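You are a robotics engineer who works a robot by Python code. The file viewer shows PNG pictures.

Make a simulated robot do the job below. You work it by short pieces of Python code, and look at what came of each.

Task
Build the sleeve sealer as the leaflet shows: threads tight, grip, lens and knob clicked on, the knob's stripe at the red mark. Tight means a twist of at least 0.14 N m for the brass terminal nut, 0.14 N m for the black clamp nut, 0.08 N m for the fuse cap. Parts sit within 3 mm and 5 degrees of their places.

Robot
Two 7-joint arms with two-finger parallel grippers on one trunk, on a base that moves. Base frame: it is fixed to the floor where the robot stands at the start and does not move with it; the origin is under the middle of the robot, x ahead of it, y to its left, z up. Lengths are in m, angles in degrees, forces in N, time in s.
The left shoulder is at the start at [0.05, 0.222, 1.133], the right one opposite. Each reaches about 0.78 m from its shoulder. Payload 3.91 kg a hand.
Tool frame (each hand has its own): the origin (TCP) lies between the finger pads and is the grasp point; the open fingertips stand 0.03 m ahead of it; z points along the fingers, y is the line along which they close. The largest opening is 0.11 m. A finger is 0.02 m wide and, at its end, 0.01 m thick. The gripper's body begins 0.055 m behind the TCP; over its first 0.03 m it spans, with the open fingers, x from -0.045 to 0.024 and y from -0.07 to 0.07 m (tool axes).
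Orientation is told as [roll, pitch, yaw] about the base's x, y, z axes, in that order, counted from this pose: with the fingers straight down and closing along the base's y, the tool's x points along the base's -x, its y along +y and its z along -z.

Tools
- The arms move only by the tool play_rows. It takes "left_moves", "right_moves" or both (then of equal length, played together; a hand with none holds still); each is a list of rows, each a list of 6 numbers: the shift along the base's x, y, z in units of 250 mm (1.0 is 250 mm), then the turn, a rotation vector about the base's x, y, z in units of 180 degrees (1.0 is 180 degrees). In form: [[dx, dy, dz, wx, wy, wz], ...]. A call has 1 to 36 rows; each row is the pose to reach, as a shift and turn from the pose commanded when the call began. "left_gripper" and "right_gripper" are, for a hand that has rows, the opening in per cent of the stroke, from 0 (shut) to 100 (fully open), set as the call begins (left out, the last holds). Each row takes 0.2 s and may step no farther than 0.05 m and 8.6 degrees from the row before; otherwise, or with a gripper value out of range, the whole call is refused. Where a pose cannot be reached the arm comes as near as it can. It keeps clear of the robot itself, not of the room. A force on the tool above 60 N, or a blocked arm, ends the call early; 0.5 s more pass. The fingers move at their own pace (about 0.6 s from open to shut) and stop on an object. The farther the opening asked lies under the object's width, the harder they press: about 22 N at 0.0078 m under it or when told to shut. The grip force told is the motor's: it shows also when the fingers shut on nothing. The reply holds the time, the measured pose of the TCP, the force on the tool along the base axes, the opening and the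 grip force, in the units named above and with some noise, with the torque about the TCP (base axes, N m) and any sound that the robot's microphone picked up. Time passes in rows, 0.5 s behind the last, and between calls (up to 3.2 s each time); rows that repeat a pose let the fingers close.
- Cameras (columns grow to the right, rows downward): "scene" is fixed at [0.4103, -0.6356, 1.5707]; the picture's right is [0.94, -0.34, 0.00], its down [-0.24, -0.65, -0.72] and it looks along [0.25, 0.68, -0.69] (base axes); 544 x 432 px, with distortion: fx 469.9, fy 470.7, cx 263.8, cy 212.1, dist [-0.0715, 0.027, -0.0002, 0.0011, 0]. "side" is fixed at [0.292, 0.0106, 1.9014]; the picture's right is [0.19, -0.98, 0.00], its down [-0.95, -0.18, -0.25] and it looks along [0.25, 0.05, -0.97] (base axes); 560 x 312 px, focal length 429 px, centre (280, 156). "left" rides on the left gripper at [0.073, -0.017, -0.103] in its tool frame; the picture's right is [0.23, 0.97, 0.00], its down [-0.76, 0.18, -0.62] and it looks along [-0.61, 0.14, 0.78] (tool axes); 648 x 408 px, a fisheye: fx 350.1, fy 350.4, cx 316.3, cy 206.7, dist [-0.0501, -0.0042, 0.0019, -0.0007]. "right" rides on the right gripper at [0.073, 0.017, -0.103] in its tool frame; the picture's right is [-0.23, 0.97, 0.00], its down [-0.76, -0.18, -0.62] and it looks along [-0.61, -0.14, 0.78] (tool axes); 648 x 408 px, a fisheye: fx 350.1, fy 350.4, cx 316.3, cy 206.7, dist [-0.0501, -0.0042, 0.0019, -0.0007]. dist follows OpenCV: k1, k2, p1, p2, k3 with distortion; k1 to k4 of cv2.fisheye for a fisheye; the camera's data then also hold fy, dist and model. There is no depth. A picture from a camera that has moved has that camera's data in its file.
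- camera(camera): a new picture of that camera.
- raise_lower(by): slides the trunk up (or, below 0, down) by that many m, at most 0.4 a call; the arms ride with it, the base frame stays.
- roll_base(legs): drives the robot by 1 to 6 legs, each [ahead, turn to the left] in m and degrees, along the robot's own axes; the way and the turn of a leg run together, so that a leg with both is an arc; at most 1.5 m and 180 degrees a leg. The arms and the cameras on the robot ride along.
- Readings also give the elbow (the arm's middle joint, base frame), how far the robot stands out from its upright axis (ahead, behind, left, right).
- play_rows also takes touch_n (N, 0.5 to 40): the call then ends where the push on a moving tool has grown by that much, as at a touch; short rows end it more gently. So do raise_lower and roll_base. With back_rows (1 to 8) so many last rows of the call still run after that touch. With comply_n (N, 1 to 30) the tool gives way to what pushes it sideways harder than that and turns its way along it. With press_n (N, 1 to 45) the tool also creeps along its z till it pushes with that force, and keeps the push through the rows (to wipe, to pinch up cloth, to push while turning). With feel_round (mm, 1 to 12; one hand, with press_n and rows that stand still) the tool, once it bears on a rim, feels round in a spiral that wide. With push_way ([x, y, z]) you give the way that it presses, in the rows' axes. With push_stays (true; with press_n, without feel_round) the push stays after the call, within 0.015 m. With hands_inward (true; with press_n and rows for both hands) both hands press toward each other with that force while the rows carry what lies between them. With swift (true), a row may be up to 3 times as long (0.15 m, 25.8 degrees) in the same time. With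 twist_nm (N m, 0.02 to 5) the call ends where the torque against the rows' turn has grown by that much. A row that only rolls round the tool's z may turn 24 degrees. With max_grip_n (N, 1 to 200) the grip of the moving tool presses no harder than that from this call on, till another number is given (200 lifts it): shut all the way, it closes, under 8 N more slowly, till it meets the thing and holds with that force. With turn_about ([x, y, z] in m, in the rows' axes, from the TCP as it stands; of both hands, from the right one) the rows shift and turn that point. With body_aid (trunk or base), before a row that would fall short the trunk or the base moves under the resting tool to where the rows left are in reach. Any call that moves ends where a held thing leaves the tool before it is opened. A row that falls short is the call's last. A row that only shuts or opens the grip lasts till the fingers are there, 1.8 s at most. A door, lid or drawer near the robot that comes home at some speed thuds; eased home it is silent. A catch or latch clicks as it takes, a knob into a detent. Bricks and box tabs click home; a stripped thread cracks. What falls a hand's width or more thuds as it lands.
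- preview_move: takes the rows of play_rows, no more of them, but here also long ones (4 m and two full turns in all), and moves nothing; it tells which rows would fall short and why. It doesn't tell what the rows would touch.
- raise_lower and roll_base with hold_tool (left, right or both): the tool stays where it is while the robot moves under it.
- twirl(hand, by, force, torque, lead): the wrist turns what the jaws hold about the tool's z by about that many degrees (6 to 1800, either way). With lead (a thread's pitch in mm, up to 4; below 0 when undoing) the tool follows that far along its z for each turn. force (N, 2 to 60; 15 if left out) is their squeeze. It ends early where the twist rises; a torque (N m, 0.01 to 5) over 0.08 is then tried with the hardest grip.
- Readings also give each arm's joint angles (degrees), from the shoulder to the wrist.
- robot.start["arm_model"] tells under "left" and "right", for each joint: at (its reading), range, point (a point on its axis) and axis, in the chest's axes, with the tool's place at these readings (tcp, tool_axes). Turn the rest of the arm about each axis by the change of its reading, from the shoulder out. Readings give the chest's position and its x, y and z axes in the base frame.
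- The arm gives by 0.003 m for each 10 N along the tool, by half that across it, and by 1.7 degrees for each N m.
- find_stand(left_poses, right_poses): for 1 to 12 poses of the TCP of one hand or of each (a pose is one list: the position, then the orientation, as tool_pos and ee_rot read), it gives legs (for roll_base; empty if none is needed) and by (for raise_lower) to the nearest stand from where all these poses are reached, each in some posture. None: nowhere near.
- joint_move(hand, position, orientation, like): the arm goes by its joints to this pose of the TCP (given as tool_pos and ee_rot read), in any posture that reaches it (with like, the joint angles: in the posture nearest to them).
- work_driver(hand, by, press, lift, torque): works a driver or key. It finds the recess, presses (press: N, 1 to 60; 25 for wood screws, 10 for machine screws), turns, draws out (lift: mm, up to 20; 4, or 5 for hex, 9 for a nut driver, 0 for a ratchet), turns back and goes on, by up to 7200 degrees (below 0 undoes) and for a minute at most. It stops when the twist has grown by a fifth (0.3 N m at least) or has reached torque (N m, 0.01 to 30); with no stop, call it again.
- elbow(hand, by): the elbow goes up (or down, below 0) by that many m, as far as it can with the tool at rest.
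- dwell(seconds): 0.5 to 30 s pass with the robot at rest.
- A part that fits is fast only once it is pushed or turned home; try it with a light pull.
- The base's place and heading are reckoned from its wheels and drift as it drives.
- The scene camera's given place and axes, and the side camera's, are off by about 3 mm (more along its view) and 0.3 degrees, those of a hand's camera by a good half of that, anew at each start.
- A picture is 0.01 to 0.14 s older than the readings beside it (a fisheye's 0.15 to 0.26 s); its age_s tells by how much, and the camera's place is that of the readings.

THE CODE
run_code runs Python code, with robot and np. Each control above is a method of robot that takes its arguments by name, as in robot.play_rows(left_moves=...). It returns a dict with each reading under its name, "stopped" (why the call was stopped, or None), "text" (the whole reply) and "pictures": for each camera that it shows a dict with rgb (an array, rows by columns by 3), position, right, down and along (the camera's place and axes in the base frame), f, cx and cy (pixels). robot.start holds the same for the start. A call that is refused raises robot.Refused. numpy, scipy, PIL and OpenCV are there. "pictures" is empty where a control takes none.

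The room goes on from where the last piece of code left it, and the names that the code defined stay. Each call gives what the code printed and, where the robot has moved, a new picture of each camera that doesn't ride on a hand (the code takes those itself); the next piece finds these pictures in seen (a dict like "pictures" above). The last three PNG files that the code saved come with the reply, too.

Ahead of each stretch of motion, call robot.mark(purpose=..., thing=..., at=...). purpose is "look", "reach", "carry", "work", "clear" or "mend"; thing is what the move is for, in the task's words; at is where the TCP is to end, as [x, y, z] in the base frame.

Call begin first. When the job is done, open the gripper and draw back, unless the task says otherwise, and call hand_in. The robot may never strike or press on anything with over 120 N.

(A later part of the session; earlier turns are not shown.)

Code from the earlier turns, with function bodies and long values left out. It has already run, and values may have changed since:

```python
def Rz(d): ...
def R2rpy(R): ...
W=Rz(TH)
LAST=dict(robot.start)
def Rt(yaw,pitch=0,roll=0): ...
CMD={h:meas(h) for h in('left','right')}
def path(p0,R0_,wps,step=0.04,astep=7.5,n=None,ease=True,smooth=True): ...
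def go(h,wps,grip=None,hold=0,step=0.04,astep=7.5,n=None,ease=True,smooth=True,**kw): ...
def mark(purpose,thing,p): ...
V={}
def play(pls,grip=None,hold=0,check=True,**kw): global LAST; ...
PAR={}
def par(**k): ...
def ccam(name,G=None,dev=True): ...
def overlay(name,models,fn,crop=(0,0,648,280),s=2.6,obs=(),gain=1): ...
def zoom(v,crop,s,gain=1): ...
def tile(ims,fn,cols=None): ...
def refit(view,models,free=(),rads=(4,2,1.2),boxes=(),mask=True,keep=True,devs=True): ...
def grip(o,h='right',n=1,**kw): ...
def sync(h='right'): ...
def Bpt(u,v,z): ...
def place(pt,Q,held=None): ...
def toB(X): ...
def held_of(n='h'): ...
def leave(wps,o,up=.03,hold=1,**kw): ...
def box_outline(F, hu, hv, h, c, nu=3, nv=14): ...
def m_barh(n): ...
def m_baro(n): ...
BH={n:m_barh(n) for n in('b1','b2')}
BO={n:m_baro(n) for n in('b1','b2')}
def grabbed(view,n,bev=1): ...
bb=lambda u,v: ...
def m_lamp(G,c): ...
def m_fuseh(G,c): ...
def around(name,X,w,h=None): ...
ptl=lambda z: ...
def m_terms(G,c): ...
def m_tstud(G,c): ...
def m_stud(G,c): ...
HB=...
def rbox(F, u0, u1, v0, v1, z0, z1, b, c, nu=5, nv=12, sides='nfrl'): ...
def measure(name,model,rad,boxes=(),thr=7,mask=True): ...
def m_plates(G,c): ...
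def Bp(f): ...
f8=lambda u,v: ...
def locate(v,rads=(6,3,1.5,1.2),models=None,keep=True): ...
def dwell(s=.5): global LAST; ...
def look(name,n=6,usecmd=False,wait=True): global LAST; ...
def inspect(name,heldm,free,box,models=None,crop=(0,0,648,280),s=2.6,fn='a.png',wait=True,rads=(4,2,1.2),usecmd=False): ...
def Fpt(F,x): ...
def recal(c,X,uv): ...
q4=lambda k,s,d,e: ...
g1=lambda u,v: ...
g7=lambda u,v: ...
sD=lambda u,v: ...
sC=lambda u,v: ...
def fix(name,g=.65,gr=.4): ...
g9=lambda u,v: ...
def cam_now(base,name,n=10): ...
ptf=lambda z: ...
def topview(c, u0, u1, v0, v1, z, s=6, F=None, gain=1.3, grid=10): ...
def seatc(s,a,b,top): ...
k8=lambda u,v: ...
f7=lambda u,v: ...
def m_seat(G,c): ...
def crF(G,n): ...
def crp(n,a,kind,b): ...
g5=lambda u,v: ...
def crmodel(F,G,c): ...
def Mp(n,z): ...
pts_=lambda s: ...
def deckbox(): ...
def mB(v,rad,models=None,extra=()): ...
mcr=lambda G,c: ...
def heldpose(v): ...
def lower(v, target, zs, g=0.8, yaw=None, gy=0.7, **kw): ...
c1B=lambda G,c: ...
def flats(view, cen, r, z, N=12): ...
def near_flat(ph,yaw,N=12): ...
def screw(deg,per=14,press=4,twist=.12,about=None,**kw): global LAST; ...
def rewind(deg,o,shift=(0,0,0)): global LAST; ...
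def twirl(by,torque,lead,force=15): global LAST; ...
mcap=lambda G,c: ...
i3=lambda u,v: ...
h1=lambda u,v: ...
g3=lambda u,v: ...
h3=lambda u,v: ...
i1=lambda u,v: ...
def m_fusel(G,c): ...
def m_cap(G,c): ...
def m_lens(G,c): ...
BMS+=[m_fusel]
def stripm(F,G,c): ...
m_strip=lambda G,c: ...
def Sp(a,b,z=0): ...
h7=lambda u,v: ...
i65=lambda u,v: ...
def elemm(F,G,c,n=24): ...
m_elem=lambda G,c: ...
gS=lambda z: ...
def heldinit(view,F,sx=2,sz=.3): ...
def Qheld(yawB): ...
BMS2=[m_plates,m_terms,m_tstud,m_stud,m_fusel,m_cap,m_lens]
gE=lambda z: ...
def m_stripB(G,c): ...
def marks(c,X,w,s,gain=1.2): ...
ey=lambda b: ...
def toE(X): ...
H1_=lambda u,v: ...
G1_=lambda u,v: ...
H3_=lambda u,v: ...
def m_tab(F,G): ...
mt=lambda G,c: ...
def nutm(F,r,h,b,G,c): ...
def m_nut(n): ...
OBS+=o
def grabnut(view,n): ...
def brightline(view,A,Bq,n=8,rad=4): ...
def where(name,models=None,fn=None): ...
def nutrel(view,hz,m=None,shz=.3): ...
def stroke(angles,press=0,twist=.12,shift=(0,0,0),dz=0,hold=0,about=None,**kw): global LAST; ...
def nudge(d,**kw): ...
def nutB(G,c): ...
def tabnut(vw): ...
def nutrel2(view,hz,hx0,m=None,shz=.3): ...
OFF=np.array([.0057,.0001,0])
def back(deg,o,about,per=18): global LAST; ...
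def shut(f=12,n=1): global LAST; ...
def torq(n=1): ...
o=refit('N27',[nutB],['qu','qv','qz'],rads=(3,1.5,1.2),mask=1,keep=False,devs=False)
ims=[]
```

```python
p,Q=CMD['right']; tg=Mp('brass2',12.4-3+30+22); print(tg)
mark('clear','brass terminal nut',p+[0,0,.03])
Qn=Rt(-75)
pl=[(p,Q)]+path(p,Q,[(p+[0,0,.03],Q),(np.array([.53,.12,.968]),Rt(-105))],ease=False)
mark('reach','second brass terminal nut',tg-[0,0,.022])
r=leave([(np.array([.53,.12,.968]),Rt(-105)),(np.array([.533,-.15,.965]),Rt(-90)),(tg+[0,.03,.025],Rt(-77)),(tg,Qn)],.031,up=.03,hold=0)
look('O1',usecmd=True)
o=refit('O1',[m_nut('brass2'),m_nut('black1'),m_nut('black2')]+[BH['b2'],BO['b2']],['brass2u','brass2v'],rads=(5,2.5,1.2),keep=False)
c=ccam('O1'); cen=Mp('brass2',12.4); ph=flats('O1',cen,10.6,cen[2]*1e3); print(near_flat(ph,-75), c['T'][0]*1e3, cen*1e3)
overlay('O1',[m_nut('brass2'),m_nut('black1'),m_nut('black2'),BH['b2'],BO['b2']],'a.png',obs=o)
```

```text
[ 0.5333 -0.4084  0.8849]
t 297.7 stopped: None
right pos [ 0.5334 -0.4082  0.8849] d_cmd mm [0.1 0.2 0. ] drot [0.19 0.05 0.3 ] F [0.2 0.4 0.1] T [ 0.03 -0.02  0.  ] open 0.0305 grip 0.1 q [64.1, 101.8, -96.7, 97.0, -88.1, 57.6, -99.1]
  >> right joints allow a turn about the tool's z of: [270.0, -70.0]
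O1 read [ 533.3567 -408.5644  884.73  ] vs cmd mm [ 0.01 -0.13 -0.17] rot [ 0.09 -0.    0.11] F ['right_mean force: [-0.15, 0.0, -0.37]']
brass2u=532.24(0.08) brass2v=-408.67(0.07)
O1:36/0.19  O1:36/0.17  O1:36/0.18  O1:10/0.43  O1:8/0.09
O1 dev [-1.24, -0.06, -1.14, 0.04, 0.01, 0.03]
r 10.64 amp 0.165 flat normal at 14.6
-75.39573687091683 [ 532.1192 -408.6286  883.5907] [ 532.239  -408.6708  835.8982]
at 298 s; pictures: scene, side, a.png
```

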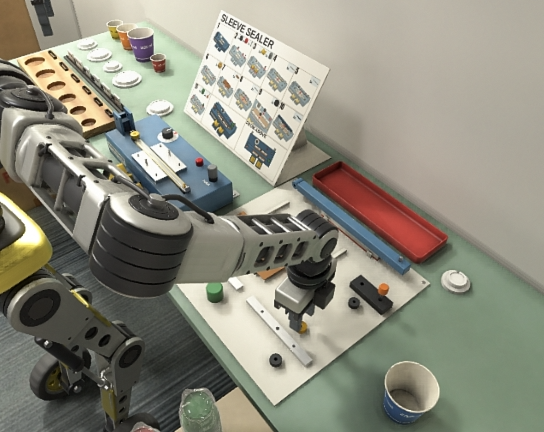

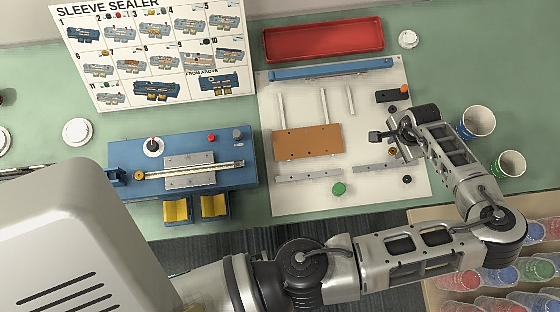

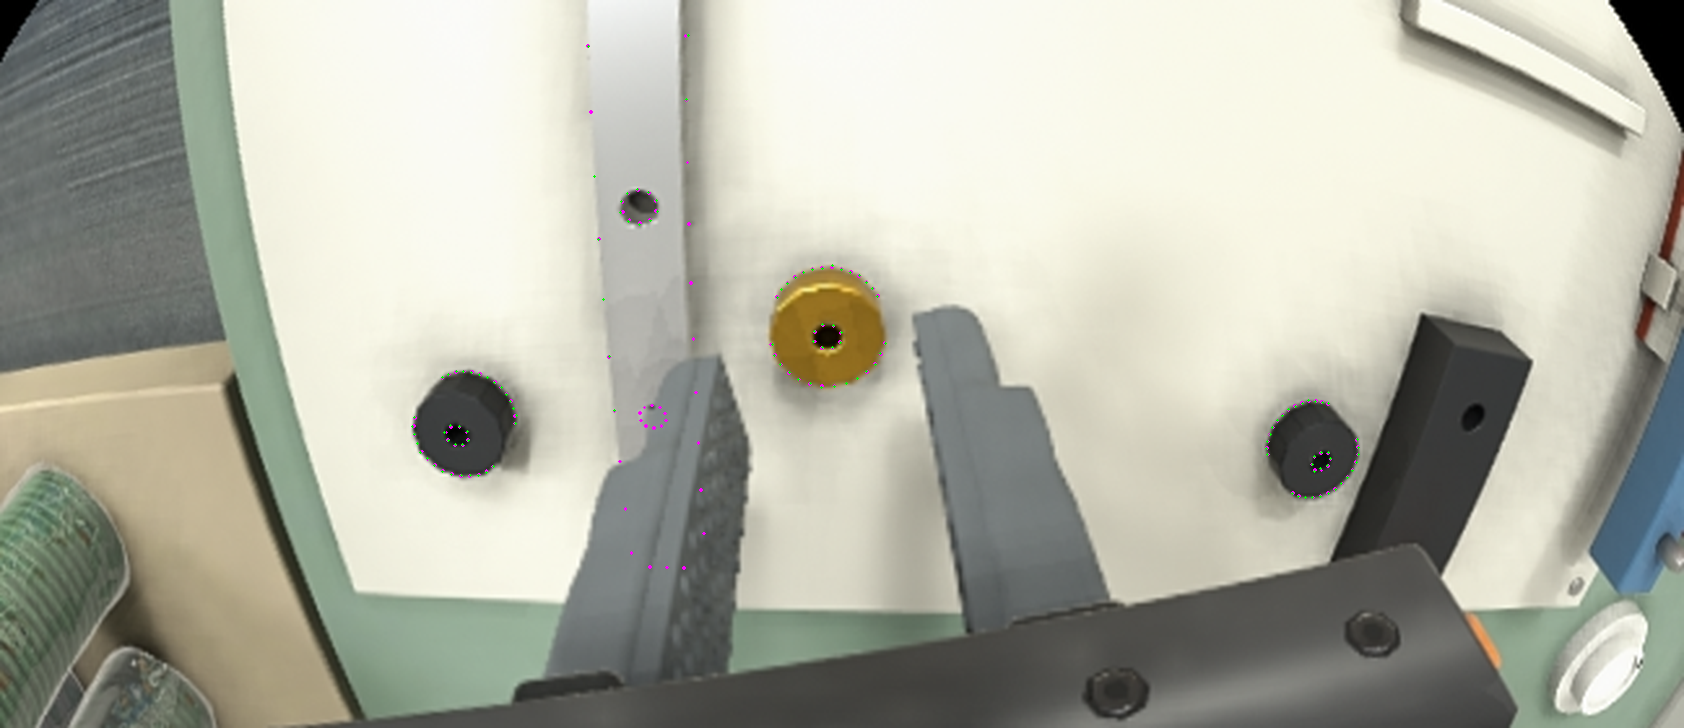

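```python
p,Q=CMD['right']; Qn=Rz(-.4)@Q; d=np.array([.0002,-.0003,0])
r=play({'right':[(p+d-[0,0,dz],Qn) for dz in (.008,.016,.020,.0214)]},touch_n=3)
r=grip(0,max_grip_n=200)
look('O2',usecmd=True)
o=refit('O2',[m_nut('black1'),m_nut('black2'),BH['b2'],BO['b2']],[],rads=(4,2,1.2),keep=False)
mh,o2=grabnut('O2','brass2'); print(ccam('O2')['T'][0]*1e3)
overlay('O2',[mh],'a.png',(220,60,420,220),5,obs=o2)
```

```text
t 299.6 stopped: None
right pos [ 0.5336 -0.408   0.8649] d_cmd mm [0.1 0.8 1.4] drot [0.1  0.03 0.6 ] F [ 0.2  0.4 -0.1] T [ 0.    0.01 -0.02] open 0.0305 grip 0.0 q [62.5, 99.5, -98.8, 95.1, -88.1, 53.8, -98.8]
  >> right joints allow a turn about the tool's z of: [270.0, -70.0]
t 300.1 stopped: None
right pos [ 0.5335 -0.4081  0.8647] d_cmd mm [-0.1  0.6  1.2] drot [0.1  0.03 0.  ] F [-0.5  0.2 -0.6] T [-0.    0.03 -0.02] open 0.0205 grip 22.3 q [62.5, 99.6, -98.8, 95.0, -88.0, 53.8, -98.3]
  >> left_mean force: [0.06, 0.06, 0.1]
  >> right_mean force: [-0.32, -0.16, -0.44]
  >> right joints allow a turn about the tool's z of: [270.0, -70.0]
O2 read [ 533.1502 -408.5814  864.0153] vs cmd mm [-0.39  0.15  0.52] rot [ 0.08 -0.03  0.09] F ['right_mean force: [0.02, 0.13, -0.26]']

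O2:36/0.20  O2:27/0.20  O2:10/0.56  O2:8/0.15
O2 dev [-0.72, 0.11, -1.1, 0.01, 0.01, -0.05]
expected [-0.2  -0.27 39.42]
hx=-0.11(0.13) hy=0.26(0.07) hz_=39.45(0.22)
O2:28/0.29
[ 532.4313 -408.4725  862.9203]
at 301 s; pictures: scene, side, a.png
```

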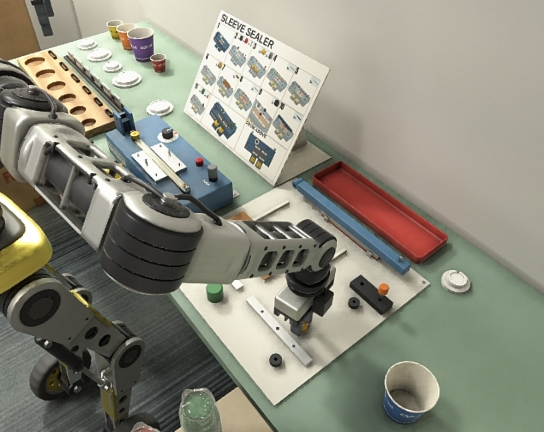

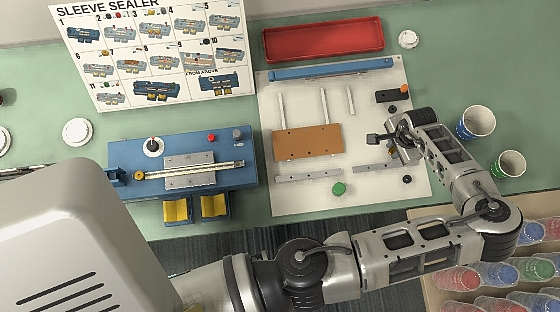

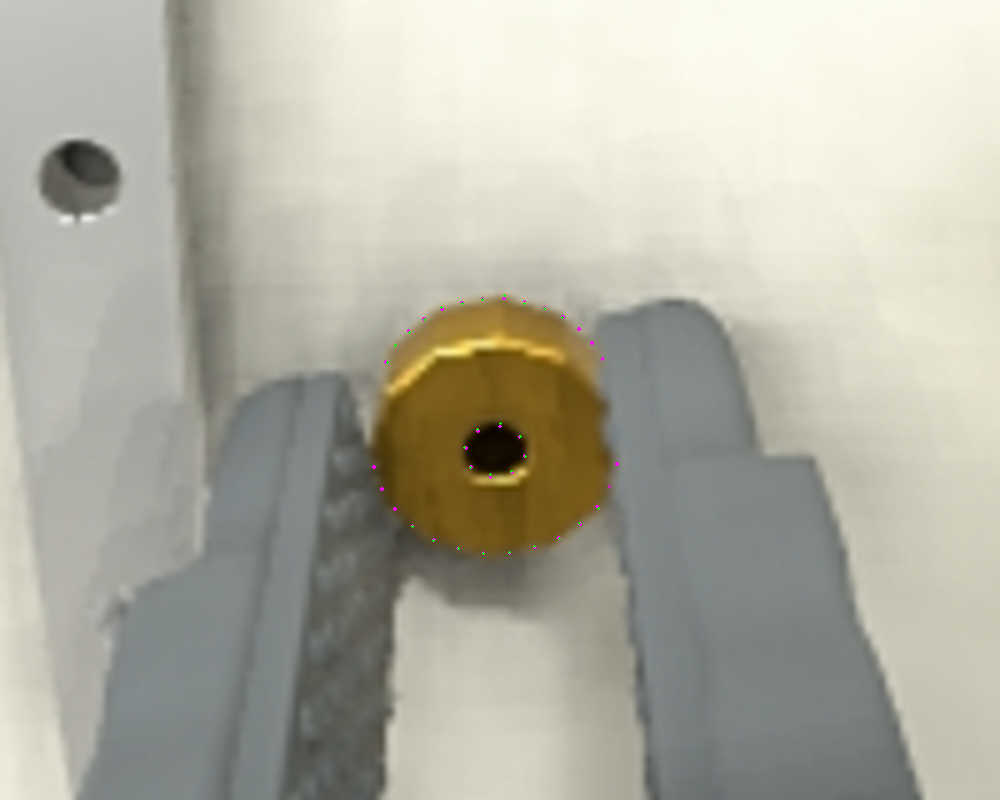

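```python
fix('O2',.5,0); HELD=held_of()
p,Q=CMD['right']; Qn=Rt(46); tgt=place(Bpt(0,-118.1,25.5),Qn)
mark('carry','second brass terminal nut',tgt[0])
r=go('right',[(p+[0,0.002,.03],Q),(np.array([.533,-.30,.945]),Rt(-45)),(np.array([.533,-.10,.962]),Rt(15)),(tgt[0]+[0,-.006,.010],Rt(42)),tgt])
NBOX=(np.array([-11,-11,27]),np.array([11,11,39.6]))
inspect('O3',[mh],['hx','hy'],NBOX,models=BMS2,usecmd=False)
```

```text
fix O2 [ 532.4313 -408.4725  862.9203] vs cmd mm [-1.11  0.26 -0.58] rot [ 0.09 -0.02  0.04]
t 304.8 stopped: None
right pos [ 0.5335 -0.0118  0.9467] d_cmd mm [0.5 1.3 2.6] drot [-0.14 -0.14  0.4 ] F [ 0.1 -0.3  0.4] T [-0.02  0.02  0.01] open 0.0205 grip 22.2 q [72.3, 52.1, -87.2, 126.7, -105.5, 87.7, -139.7]
  >> right joints allow a turn about the tool's z of: [320.0, -30.0]
O3 read [533.122  -12.3532 946.2106] vs cmd mm [0.17 0.78 2.09] rot [-0.08 -0.07  0.18] F ['right_mean force: [-0.8, -0.11, -0.36]']
O3 dev [-0.13, -0.14, 0.04, -0.01, 0.01, 0.02] n 38 med 0.17
hx=-0.03(0.05) hy=0.27(0.07)
O3:27/0.30
held in B [   0.03 -117.57   27.63] tcp in B [   0.16 -117.72   67.09]
at 305 s; pictures: scene, side, a.png
```

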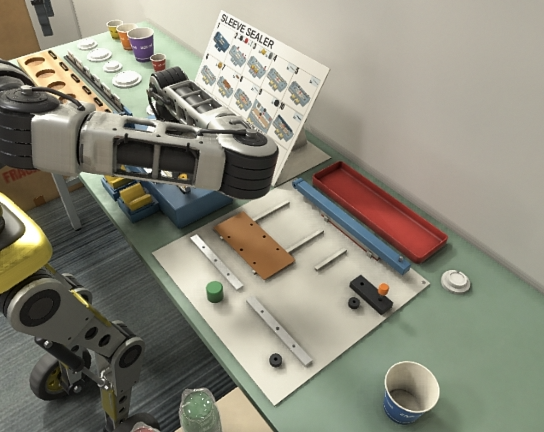

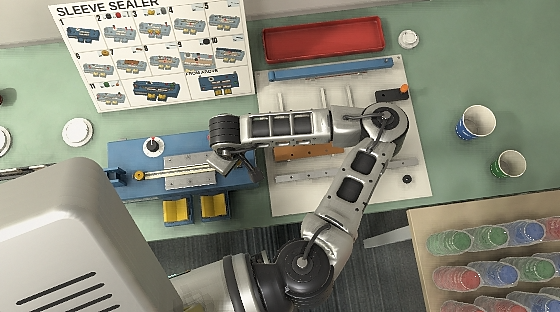

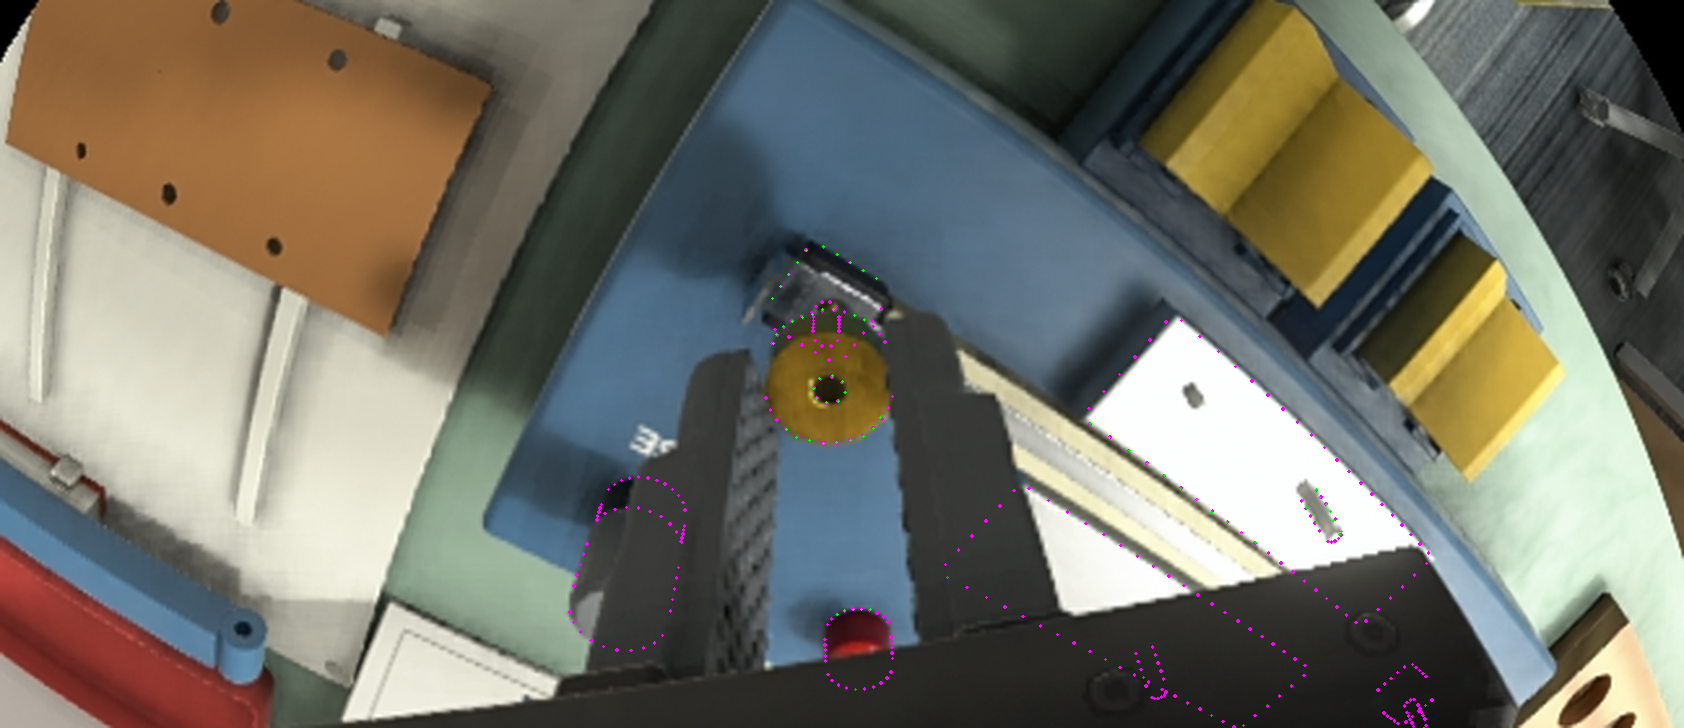

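```python
fix('O3',.9,.6)
r=lower('O3',(-.1,-118.2),[25,23,22],touch_n=2)
inspect('O4',[mh],['hx','hy'],NBOX,models=BMS2,crop=(220,60,420,220),s=5)
```

```text
fix O3 [532.9963 -12.4957 946.2506] vs cmd mm [0.04 0.63 2.13] rot [-0.08 -0.06  0.2 ]
shift [-0.1 -0.5]
t 306.2 stopped: None
right pos [ 0.5334 -0.0124  0.9394] d_cmd mm [ 0.5  0.6 -1. ] drot [-0.09 -0.11 -0.02] F [-0.3 -0.3 -1.3] T [-0.01  0.03 -0.02] open 0.0205 grip 22.0 q [71.6, 52.3, -87.6, 126.6, -106.5, 87.0, -139.8]
  >> right joints allow a turn about the tool's z of: [320.0, -30.0]
held (by readings) in B [  -0.1  -118.11   21.79]
O4 read [533.3884 -13.4407 939.275 ] vs cmd mm [ 0.5  -0.38 -1.13] rot [-0.03 -0.09  0.07] F ['right_mean force: [-0.39, 0.09, -0.02]']
O4 dev [-0.6, 0.97, -0.42, 0.01, 0.02, -0.02] n 23 med 0.19
hx=-0.02(0.06) hy=0.20(0.07)
O4:26/0.28
held in B [  -0.11 -117.59   20.23] tcp in B [  -0.05 -117.7    59.69]
at 307 s; pictures: scene, side, a.png
```

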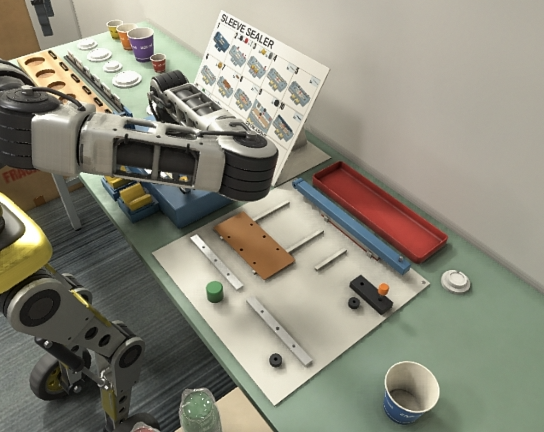

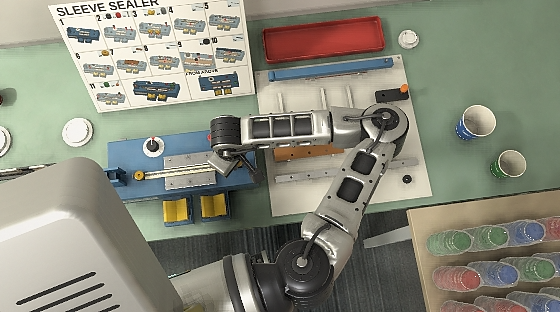

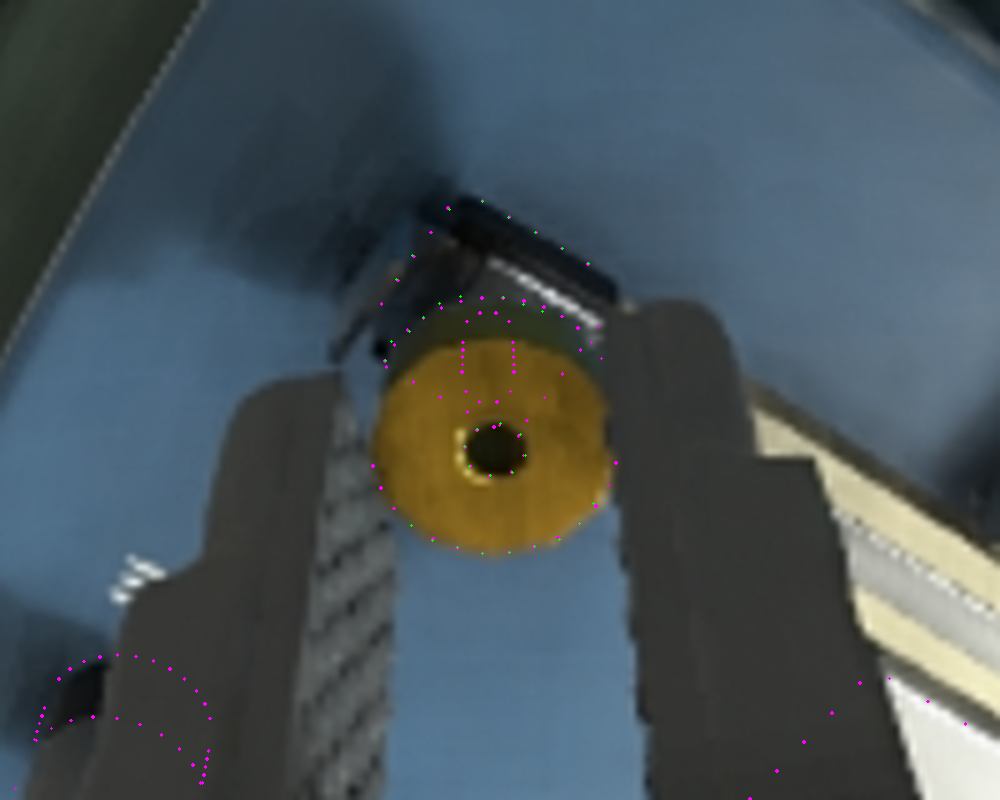

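```python
OBS[:]=[o for o in OBS if o['view']!='O4']
p,Q=CMD['right']; mark('work','second brass terminal nut',p-[0,0,.007])
r=play({'right':[(p+[0,-.0002,0],Q)]*8},check=False,press_n=3)
look('O5'); print(toB(V['O5']['tcp'][0])); d,o2=nutrel('O5',39.45,shz=.01)
overlay('O5',[mh],'a.png',(220,60,420,220),5,obs=o2)
```

```text
t 308.6 stopped: None
right pos [ 0.5328 -0.0131  0.9334] d_cmd mm [-0.1  0.1 -7. ] drot [ 0.12 -0.03 -0.02] F [-2.1  0.8  4.5] T [ 0.05  0.07 -0.02] open 0.0205 grip 22.1 q [70.7, 52.1, -88.1, 126.0, -107.5, 86.1, -140.0]
  >> left_mean force: [0.0, 0.0, 0.06]
  >> right_mean force: [-0.53, 0.31, 0.19]
  >> right joints allow a turn about the tool's z of: [320.0, -30.0]
   synced [ 0.5323 -0.013   0.9324]
O5 read [532.3665 -13.0753 932.3618] vs cmd mm [ 0.03 -0.07 -0.05] rot [-0.  0. -0.] F ['right_mean force: [-1.91, 0.12, 4.13]']
[  -0.4763 -118.2972   53.1977]
hx=0.10(0.06) hy=0.36(0.08) hz_=39.45(0.01)
O5:24/0.27
nut axis from TCP (work, mm) [-0.28  0.22] nut by readings in B [  -0.75 -118.08   13.75]
at 309 s; pictures: scene, side, a.png
```

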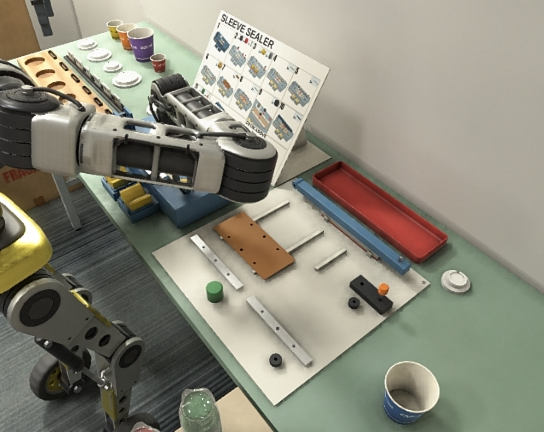

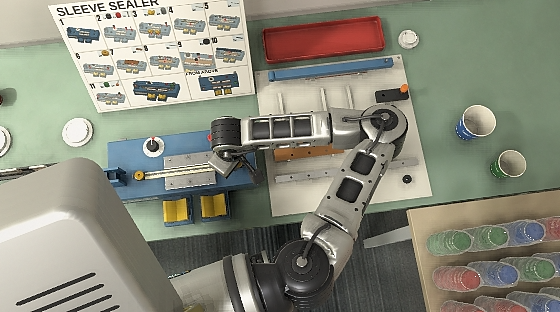

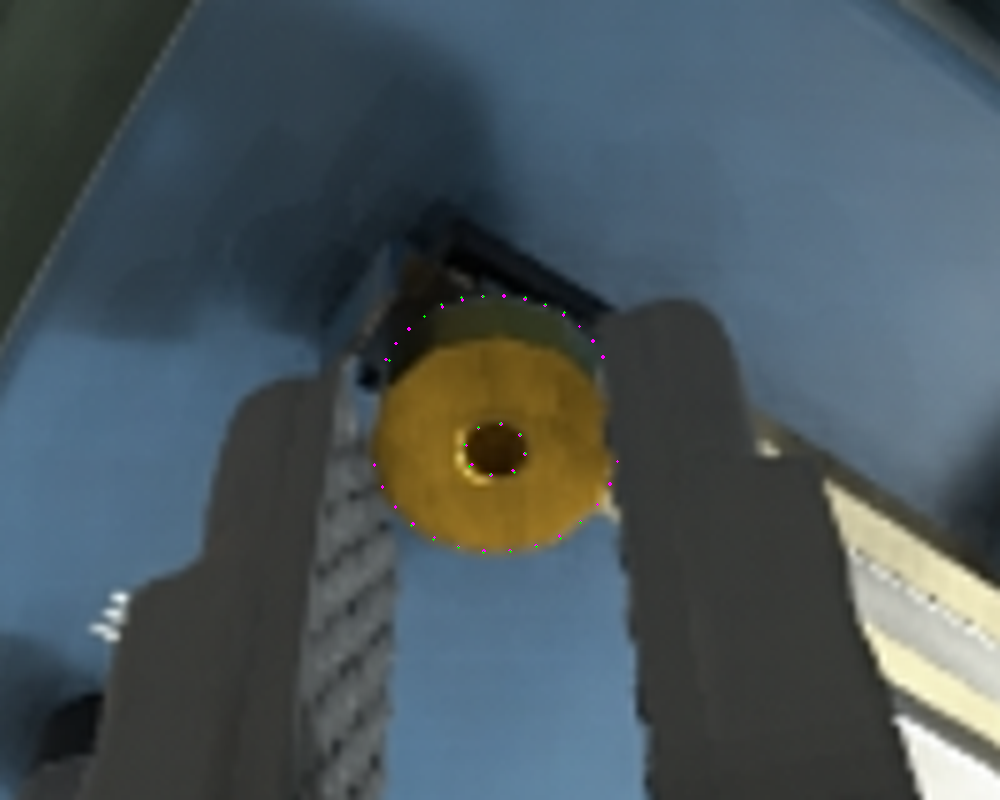

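```python
r=stroke([6,9]+[14]*21+[9],press=3,twist=.12,shift=(-.00025,0,0),about=(-.0003,.0001,.039))
look('O6'); print(toB(V['O6']['tcp'][0])); d,o2=nutrel('O6',39.45,shz=.01)
HB['O6']=NBOX; o=locate('O6',(4,2,1.2),BMS2,keep=False); print(toB(ccam('O6')['T'][0]))
overlay('O6',BMS2+[mh],'a.png',obs=o+o2)
```

```text
t 314.4 stopped: None
right pos [ 0.5323 -0.0125  0.9303] d_cmd mm [0. 0. 0.] drot [0. 0. 0.] F [-2.4  1.7  1.7] T [0.07 0.12 0.01] open 0.0205 grip 22.0 q [39.5, 44.3, -52.4, 125.7, -119.4, 107.0, 169.2]
  >> right joints allow a turn about the tool's z of: [10.0, -350.0]
yaw 46.1 -> 87.9 sank mm 3.0 tcp B [  -0.58 -117.94   51.55]
O6 read [532.2204 -12.7024 930.7116] vs cmd mm [-0.04  0.01  0.  ] rot [ 0.    0.   -0.01] F ['right_mean force: [-2.69, 1.07, 2.55]']
[  -0.62   -117.9233   51.5475]
hx=0.15(0.06) hy=0.30(0.09) hz_=39.45(0.01)
O6:23/0.45
nut axis from TCP (work, mm) [-0.43 -0.21] nut by readings in B [  -1.05 -118.13   12.1 ]
O6 dev [0.75, 0.0, 0.68, -0.06, -0.04, 0.0] n 49 med 0.22
[   0.1287 -117.9274   52.2244]
at 315 s; pictures: scene, side, a.png
```

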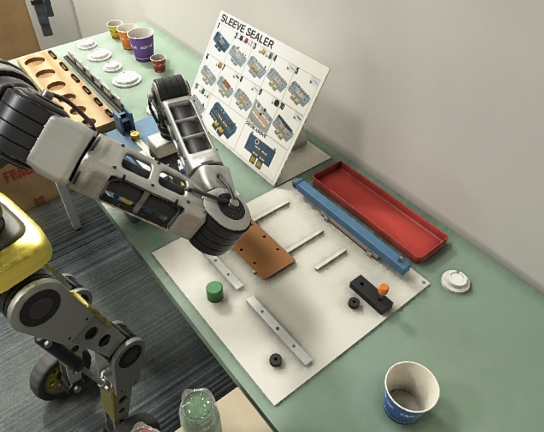

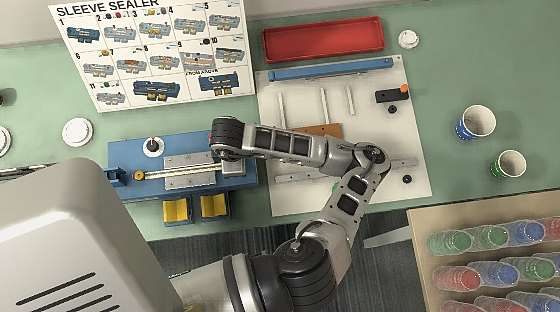

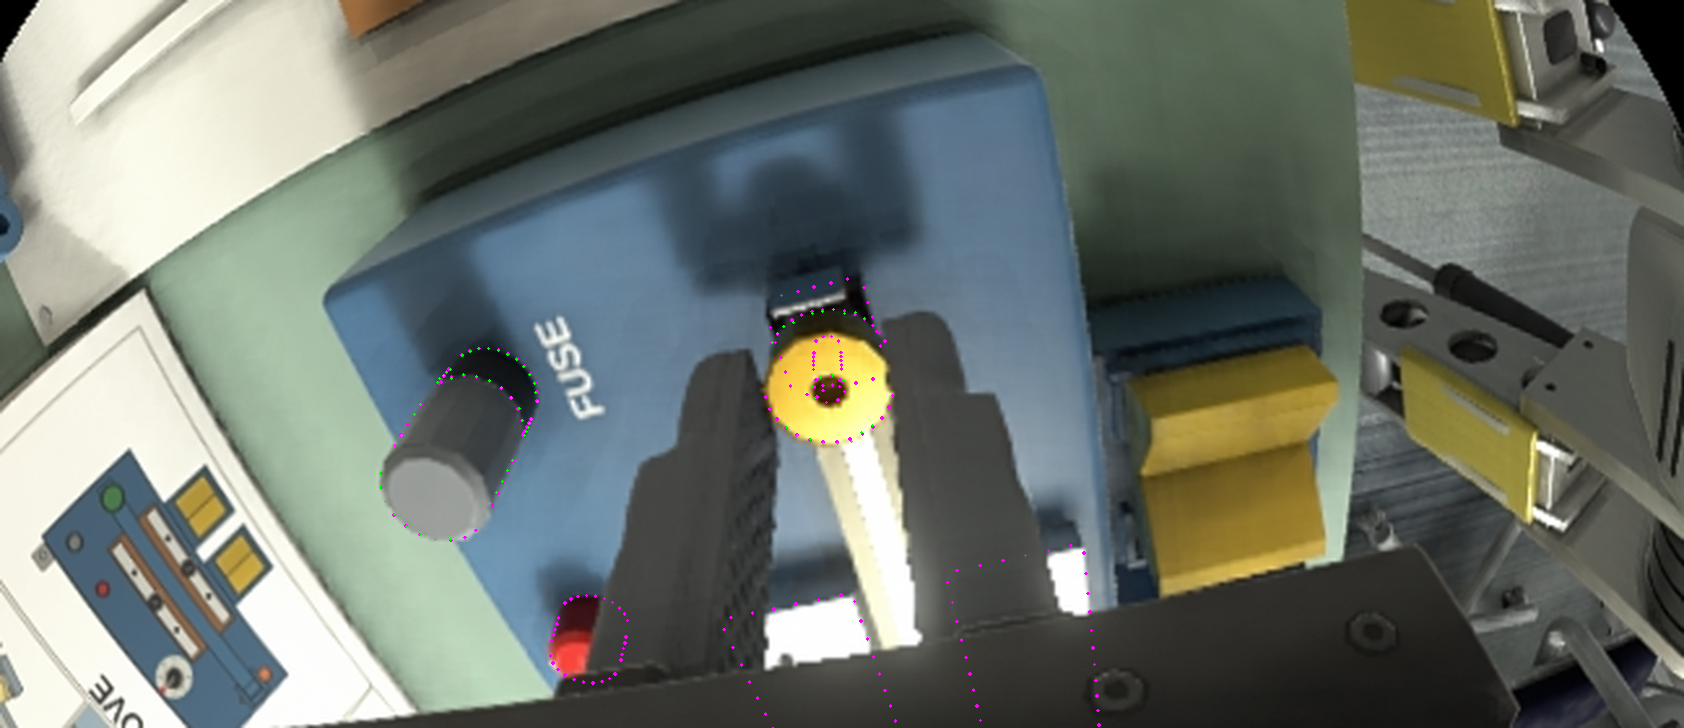

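```python
print(W.T@np.array(LAST['right_elbow']))
r=rewind(330,.027,shift=(-.0003,.0001,.0007))
look('O7'); b=toB(V['O7']['tcp'][0]); print(b); d,o2=nutrel('O7',b[2]-12.5,shz=.3)
HB['O7']=NBOX; o=locate('O7',(4,2,1.2),[m_plates,m_stud,m_fusel,m_cap,m_lens],keep=False); print(toB(ccam('O7')['T'][0]))
overlay('O7',BMS2+[mh],'a.png',obs=o+o2)
```

```text
[ 0.4555 -0.2765  1.0472]
t 319.4 stopped: None
right pos [ 0.5343 -0.0139  0.9311] d_cmd mm [0. 0. 0.] drot [0. 0. 0.] F [ 0.3 -0.5 -0.9] T [0.02 0.02 0.  ] open 0.0266 grip 0.0 q [68.9, 52.2, -86.3, 126.0, -108.2, 87.1, -152.7]
  >> right joints allow a turn about the tool's z of: [340.0, -20.0]
O7 read [533.5946 -14.4944 931.168 ] vs cmd mm [ 0.08 -0.39 -0.26] rot [-0.05  0.02 -0.18] F ['right_mean force: [0.01, -0.17, -0.13]']
[   0.7422 -119.7244   52.0039]
hx=-0.53(0.14) hy=1.34(0.06) hz_=39.15(0.25)
O7:34/0.29
nut axis from TCP (work, mm) [-0.76  1.04] nut by readings in B [  -0.01 -118.68   12.85]
O7 dev [0.18, 0.31, 0.3, -0.03, -0.02, 0.01] n 17 med 0.2
[   0.9247 -119.4159   52.3028]
at 320 s; pictures: scene, side, a.png
```

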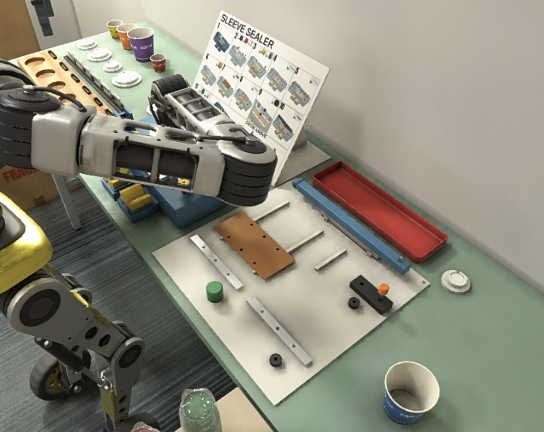

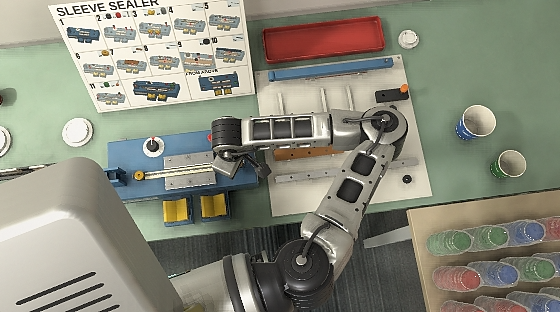

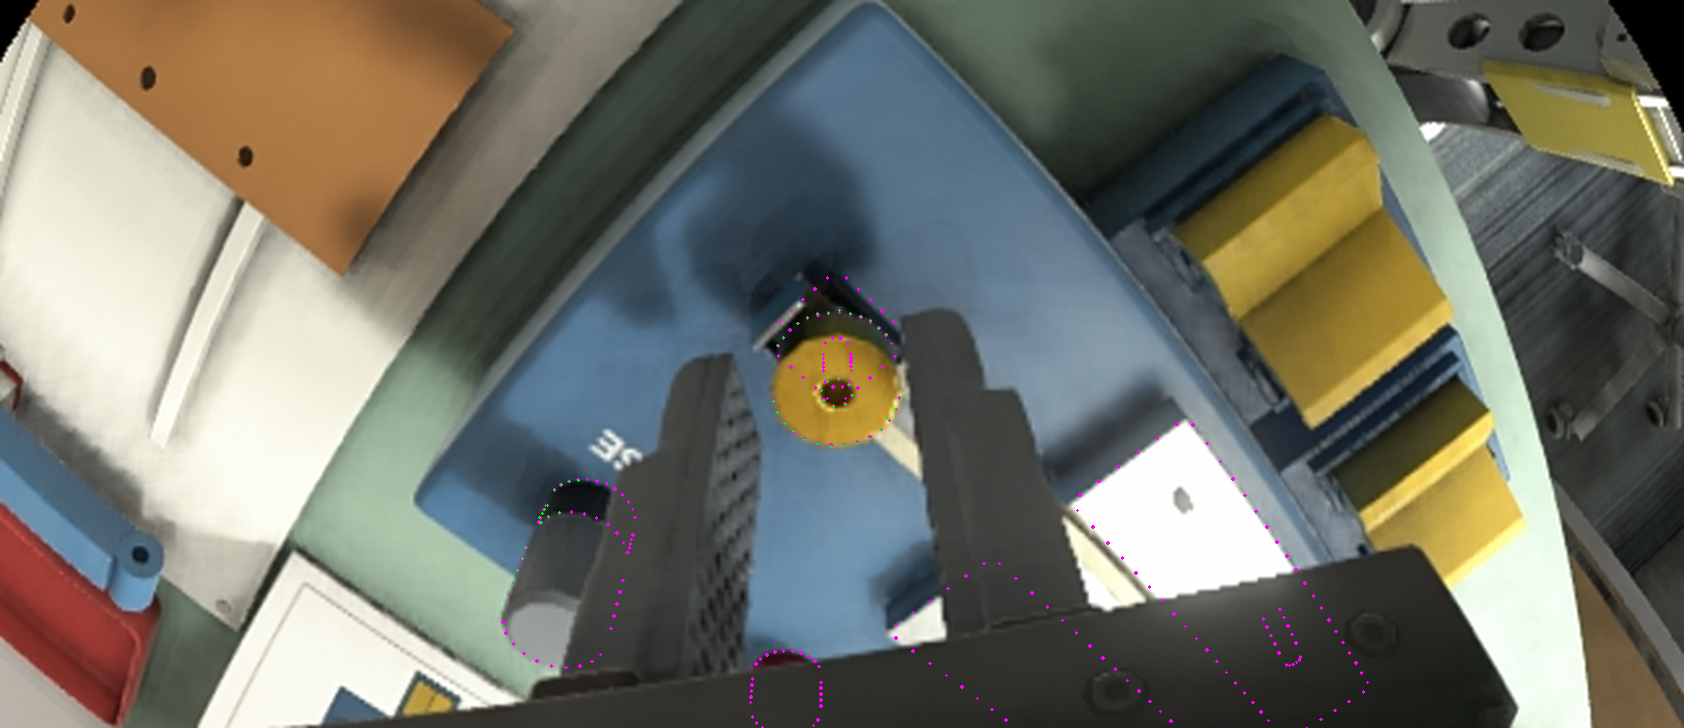

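```python
p,Q=CMD['right']; d=np.array([-.0006,.0011,.0002])
r=play({'right':[(p+d,Q)]*2},{'right':0},check=False,max_grip_n=12); sync(); z=toB(CMD['right'][0]); print(z)
look('O8',wait=False); d,o2=nutrel('O8',z[2]-12.5,shz=.3)
if 0.0200<r['right_opening']<0.0215 and z[2]>51.6:
    r=stroke([6,8]+[14]*22+[6],press=0,twist=.1,dz=-.0005,about=(np.clip(PAR['hx']-.4,-1,1)*1e-3,.0001,.039))
    look('O9'); b=toB(V['O9']['tcp'][0]); print(b); d,o2=nutrel('O9',PAR['hz_'],shz=.3)
    HB['O9']=NBOX; o=locate('O9',(4,2,1.2),BMS2,keep=False); print(toB(ccam('O9')['T'][0]))
    overlay('O9',[mh],'a.png',(220,60,420,220),5,obs=o2)
```

```text
t 320.5 stopped: None
right pos [ 0.5334 -0.0131  0.9316] d_cmd mm [ 0.5 -0.1 -0. ] drot [-0.11  0.19 -0.29] F [-0.4 -0.3  0.1] T [-0.03  0.01  0.  ] open 0.0208 grip 10.1 q [68.8, 52.0, -86.3, 126.0, -108.2, 87.3, -152.3]
  >> right joints allow a turn about the tool's z of: [340.0, -20.0]
[   0.2894 -118.5509   52.6895]
O8 read [533.1339 -13.3239 931.8536] vs cmd mm [0. 0. 0.] rot [0. 0. 0.] F []
hx=-0.80(0.15) hy=0.11(0.08) hz_=39.81(0.27)
O8:28/0.42
nut axis from TCP (work, mm) [0.36 0.63] nut by readings in B [   0.66 -117.93   12.88]
t 325.9 stopped: None
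right pos [ 0.5327 -0.0135  0.9314] d_cmd mm [0. 0. 0.] drot [0. 0. 0.] F [-1.4 -2.7  0.3] T [-0.1   0.04  0.03] open 0.0207 grip 10.2 q [42.6, 45.7, -56.2, 125.6, -117.8, 104.7, 168.4]
  >> right joints allow a turn about the tool's z of: [10.0, -350.0]
yaw 58.3 -> 90.1 sank mm 0.2 tcp B [   0.23 -118.46   52.17]
O9 read [533.0791 -13.1979 931.3232] vs cmd mm [ 0.01  0.04 -0.01] rot [-0.01  0.06 -0.01] F ['right_mean force: [-0.9, -2.51, 0.52]']
[   0.2354 -118.4245   52.1591]
hx=0.21(0.15) hy=0.41(0.09) hz_=39.69(0.27)
O9:25/0.39
nut axis from TCP (work, mm) [-0.57 -0.4 ] nut by readings in B [  -0.33 -118.82   12.48]
O9 dev [-0.21, 0.13, -0.18, -0.05, 0.0, 0.0] n 52 med 0.25
[   0.026  -118.2901   51.9803]
at 326 s; pictures: scene, side, a.png
```

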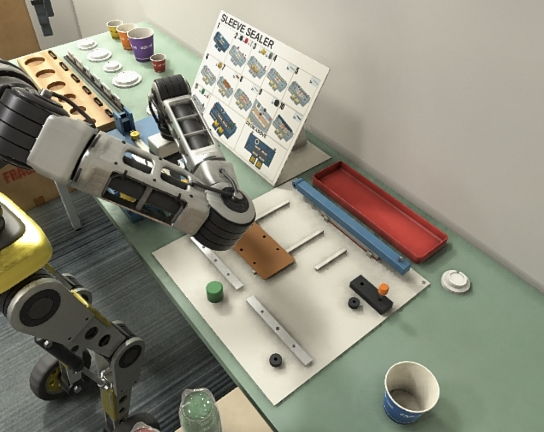

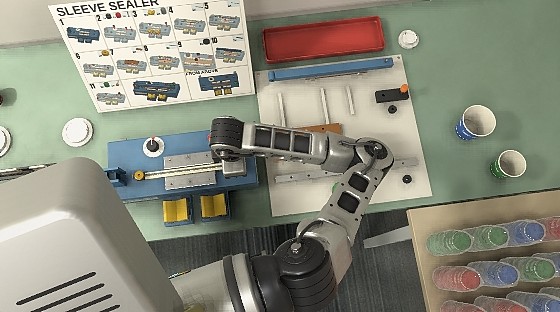

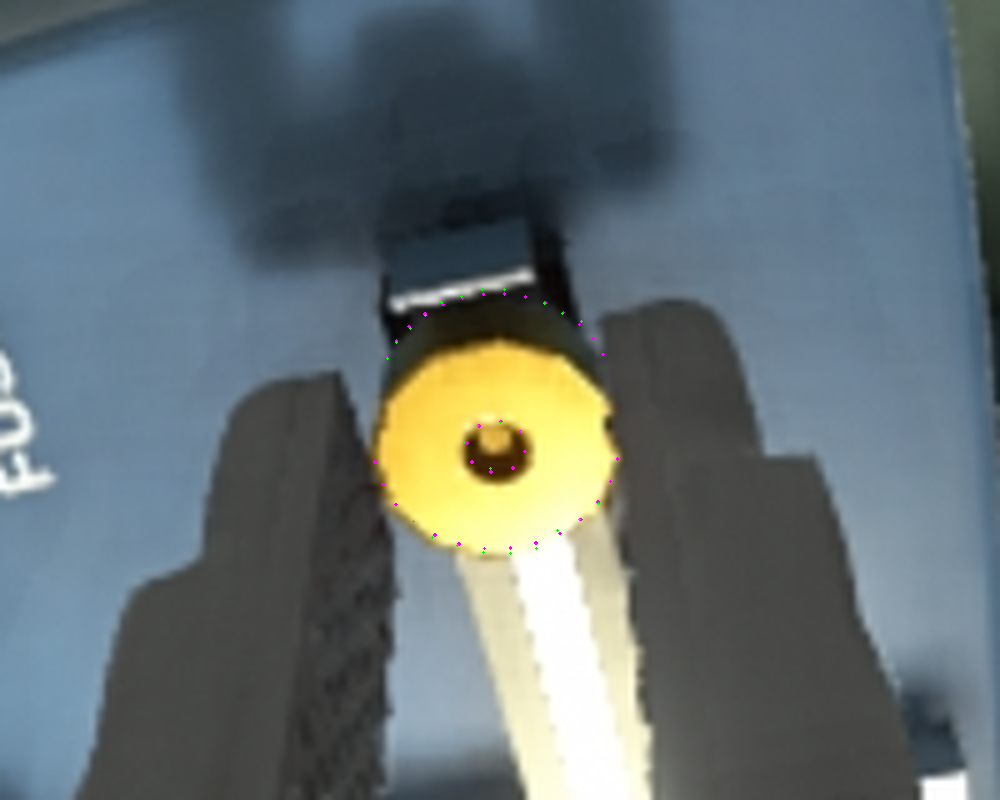

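```python
r=rewind(330,.027,shift=(-.0003,0,0))
look('O10'); b=toB(V['O10']['tcp'][0]); print(b); d,o2=nutrel('O10',b[2]-12.1,shz=.3)
p,Q=CMD['right']; e=Q@np.array([PAR['hx']-.3,PAR['hy']-.2,0]); dz=np.clip(52.2-b[2],-.8,.8); d=np.array([e[0]*.8,e[1]*.8,dz*.8])*1e-3; print(d)
r=play({'right':[(p+d,Q)]*2},{'right':0},check=False,max_grip_n=12); sync(); z=toB(CMD['right'][0]); print(z)
look('O11',wait=False); d,o2=nutrel('O11',z[2]-12.1,shz=.3)
if 0.0200<r['right_opening']<0.0215 and z[2]>51.6:
    r=stroke([6,6,8]+[14]*22,press=0,twist=.1,dz=-.0005,about=(np.clip(PAR['hx']-.2,-.8,.8)*1e-3,.0001,.039))
    look('O12'); b=toB(V['O12']['tcp'][0]); print(b); d,o2=nutrel('O12',PAR['hz_'],shz=.3)
    HB['O12']=NBOX; o=locate('O12',(4,2,1.2),BMS2,keep=False); print(toB(ccam('O12')['T'][0]))
    overlay('O12',[mh],'a.png',(220,60,420,220),5,obs=o2)
```

```text
t 330.6 stopped: None
right pos [ 0.5329 -0.0133  0.9316] d_cmd mm [0. 0. 0.] drot [0. 0. 0.] F [-0.5  0.4  0.1] T [-0.02  0.03 -0.03] open 0.0266 grip 0.1 q [71.4, 52.2, -89.0, 125.8, -107.2, 85.4, -154.4]
  >> right joints allow a turn about the tool's z of: [340.0, -20.0]
O10 read [532.8385 -12.9379 931.0293] vs cmd mm [ 0.07  0.09 -0.01] rot [-0.01 -0.   -0.11] F ['right_mean force: [0.04, 0.07, -0.24]']
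[  -0.0035 -118.163    51.8652]
hx=0.55(0.14) hy=0.56(0.06) hz_=39.42(0.25)
O10:35/0.30
nut axis from TCP (work, mm) [-0.87 -0.06] nut by readings in B [  -0.87 -118.22   12.45]
[-0.0003 -0.      0.0003]
t 331.8 stopped: None
right pos [ 0.5326 -0.0132  0.9316] d_cmd mm [ 0.2 -0.1  0.3] drot [ 0.03  0.05 -0.17] F [-0.7 -0.3  0.4] T [ 0.   -0.03  0.01] open 0.0208 grip 10.8 q [71.4, 52.1, -89.0, 125.9, -107.2, 85.5, -154.2]
  >> right joints allow a turn about the tool's z of: [340.0, -20.0]
[  -0.3092 -118.0733   51.8532]
O11 read [532.5321 -12.8503 931.0173] vs cmd mm [0. 0. 0.] rot [0. 0. 0.] F []
hx=0.39(0.17) hy=0.26(0.08) hz_=39.54(0.27)
O11:23/0.39
nut axis from TCP (work, mm) [-0.53 -0.08] nut by readings in B [  -0.84 -118.15   12.31]
t 337.2 stopped: None
right pos [ 0.533  -0.0129  0.9312] d_cmd mm [0. 0. 0.] drot [0. 0. 0.] F [ 4.3 -0.1 -0.2] T [-0.02 -0.14  0.01] open 0.0208 grip 10.6 q [43.3, 46.2, -57.1, 126.2, -117.7, 104.0, 167.1]
  >> right joints allow a turn about the tool's z of: [10.0, -350.0]
yaw 60.4 -> 92.1 sank mm 0.4 tcp B [  -0.05 -117.99   51.83]
O12 read [532.7526 -12.7544 930.9976] vs cmd mm [-0.04  0.02  0.  ] rot [ 0. -0. -0.] F ['right_mean force: [3.53, 1.69, 0.25]']
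[  -0.0882 -117.9789   51.8335]
hx=1.50(0.14) hy=0.64(0.09) hz_=39.67(0.27)
O12:25/0.42
nut axis from TCP (work, mm) [-0.41 -1.51] nut by readings in B [  -0.51 -119.49   12.16]
O12 dev [-0.12, 0.32, 0.7, 0.01, -0.02, 0.09] n 59 med 0.16
[  -0.2093 -117.661    52.5316]
at 338 s; pictures: scene, side, a.png
```

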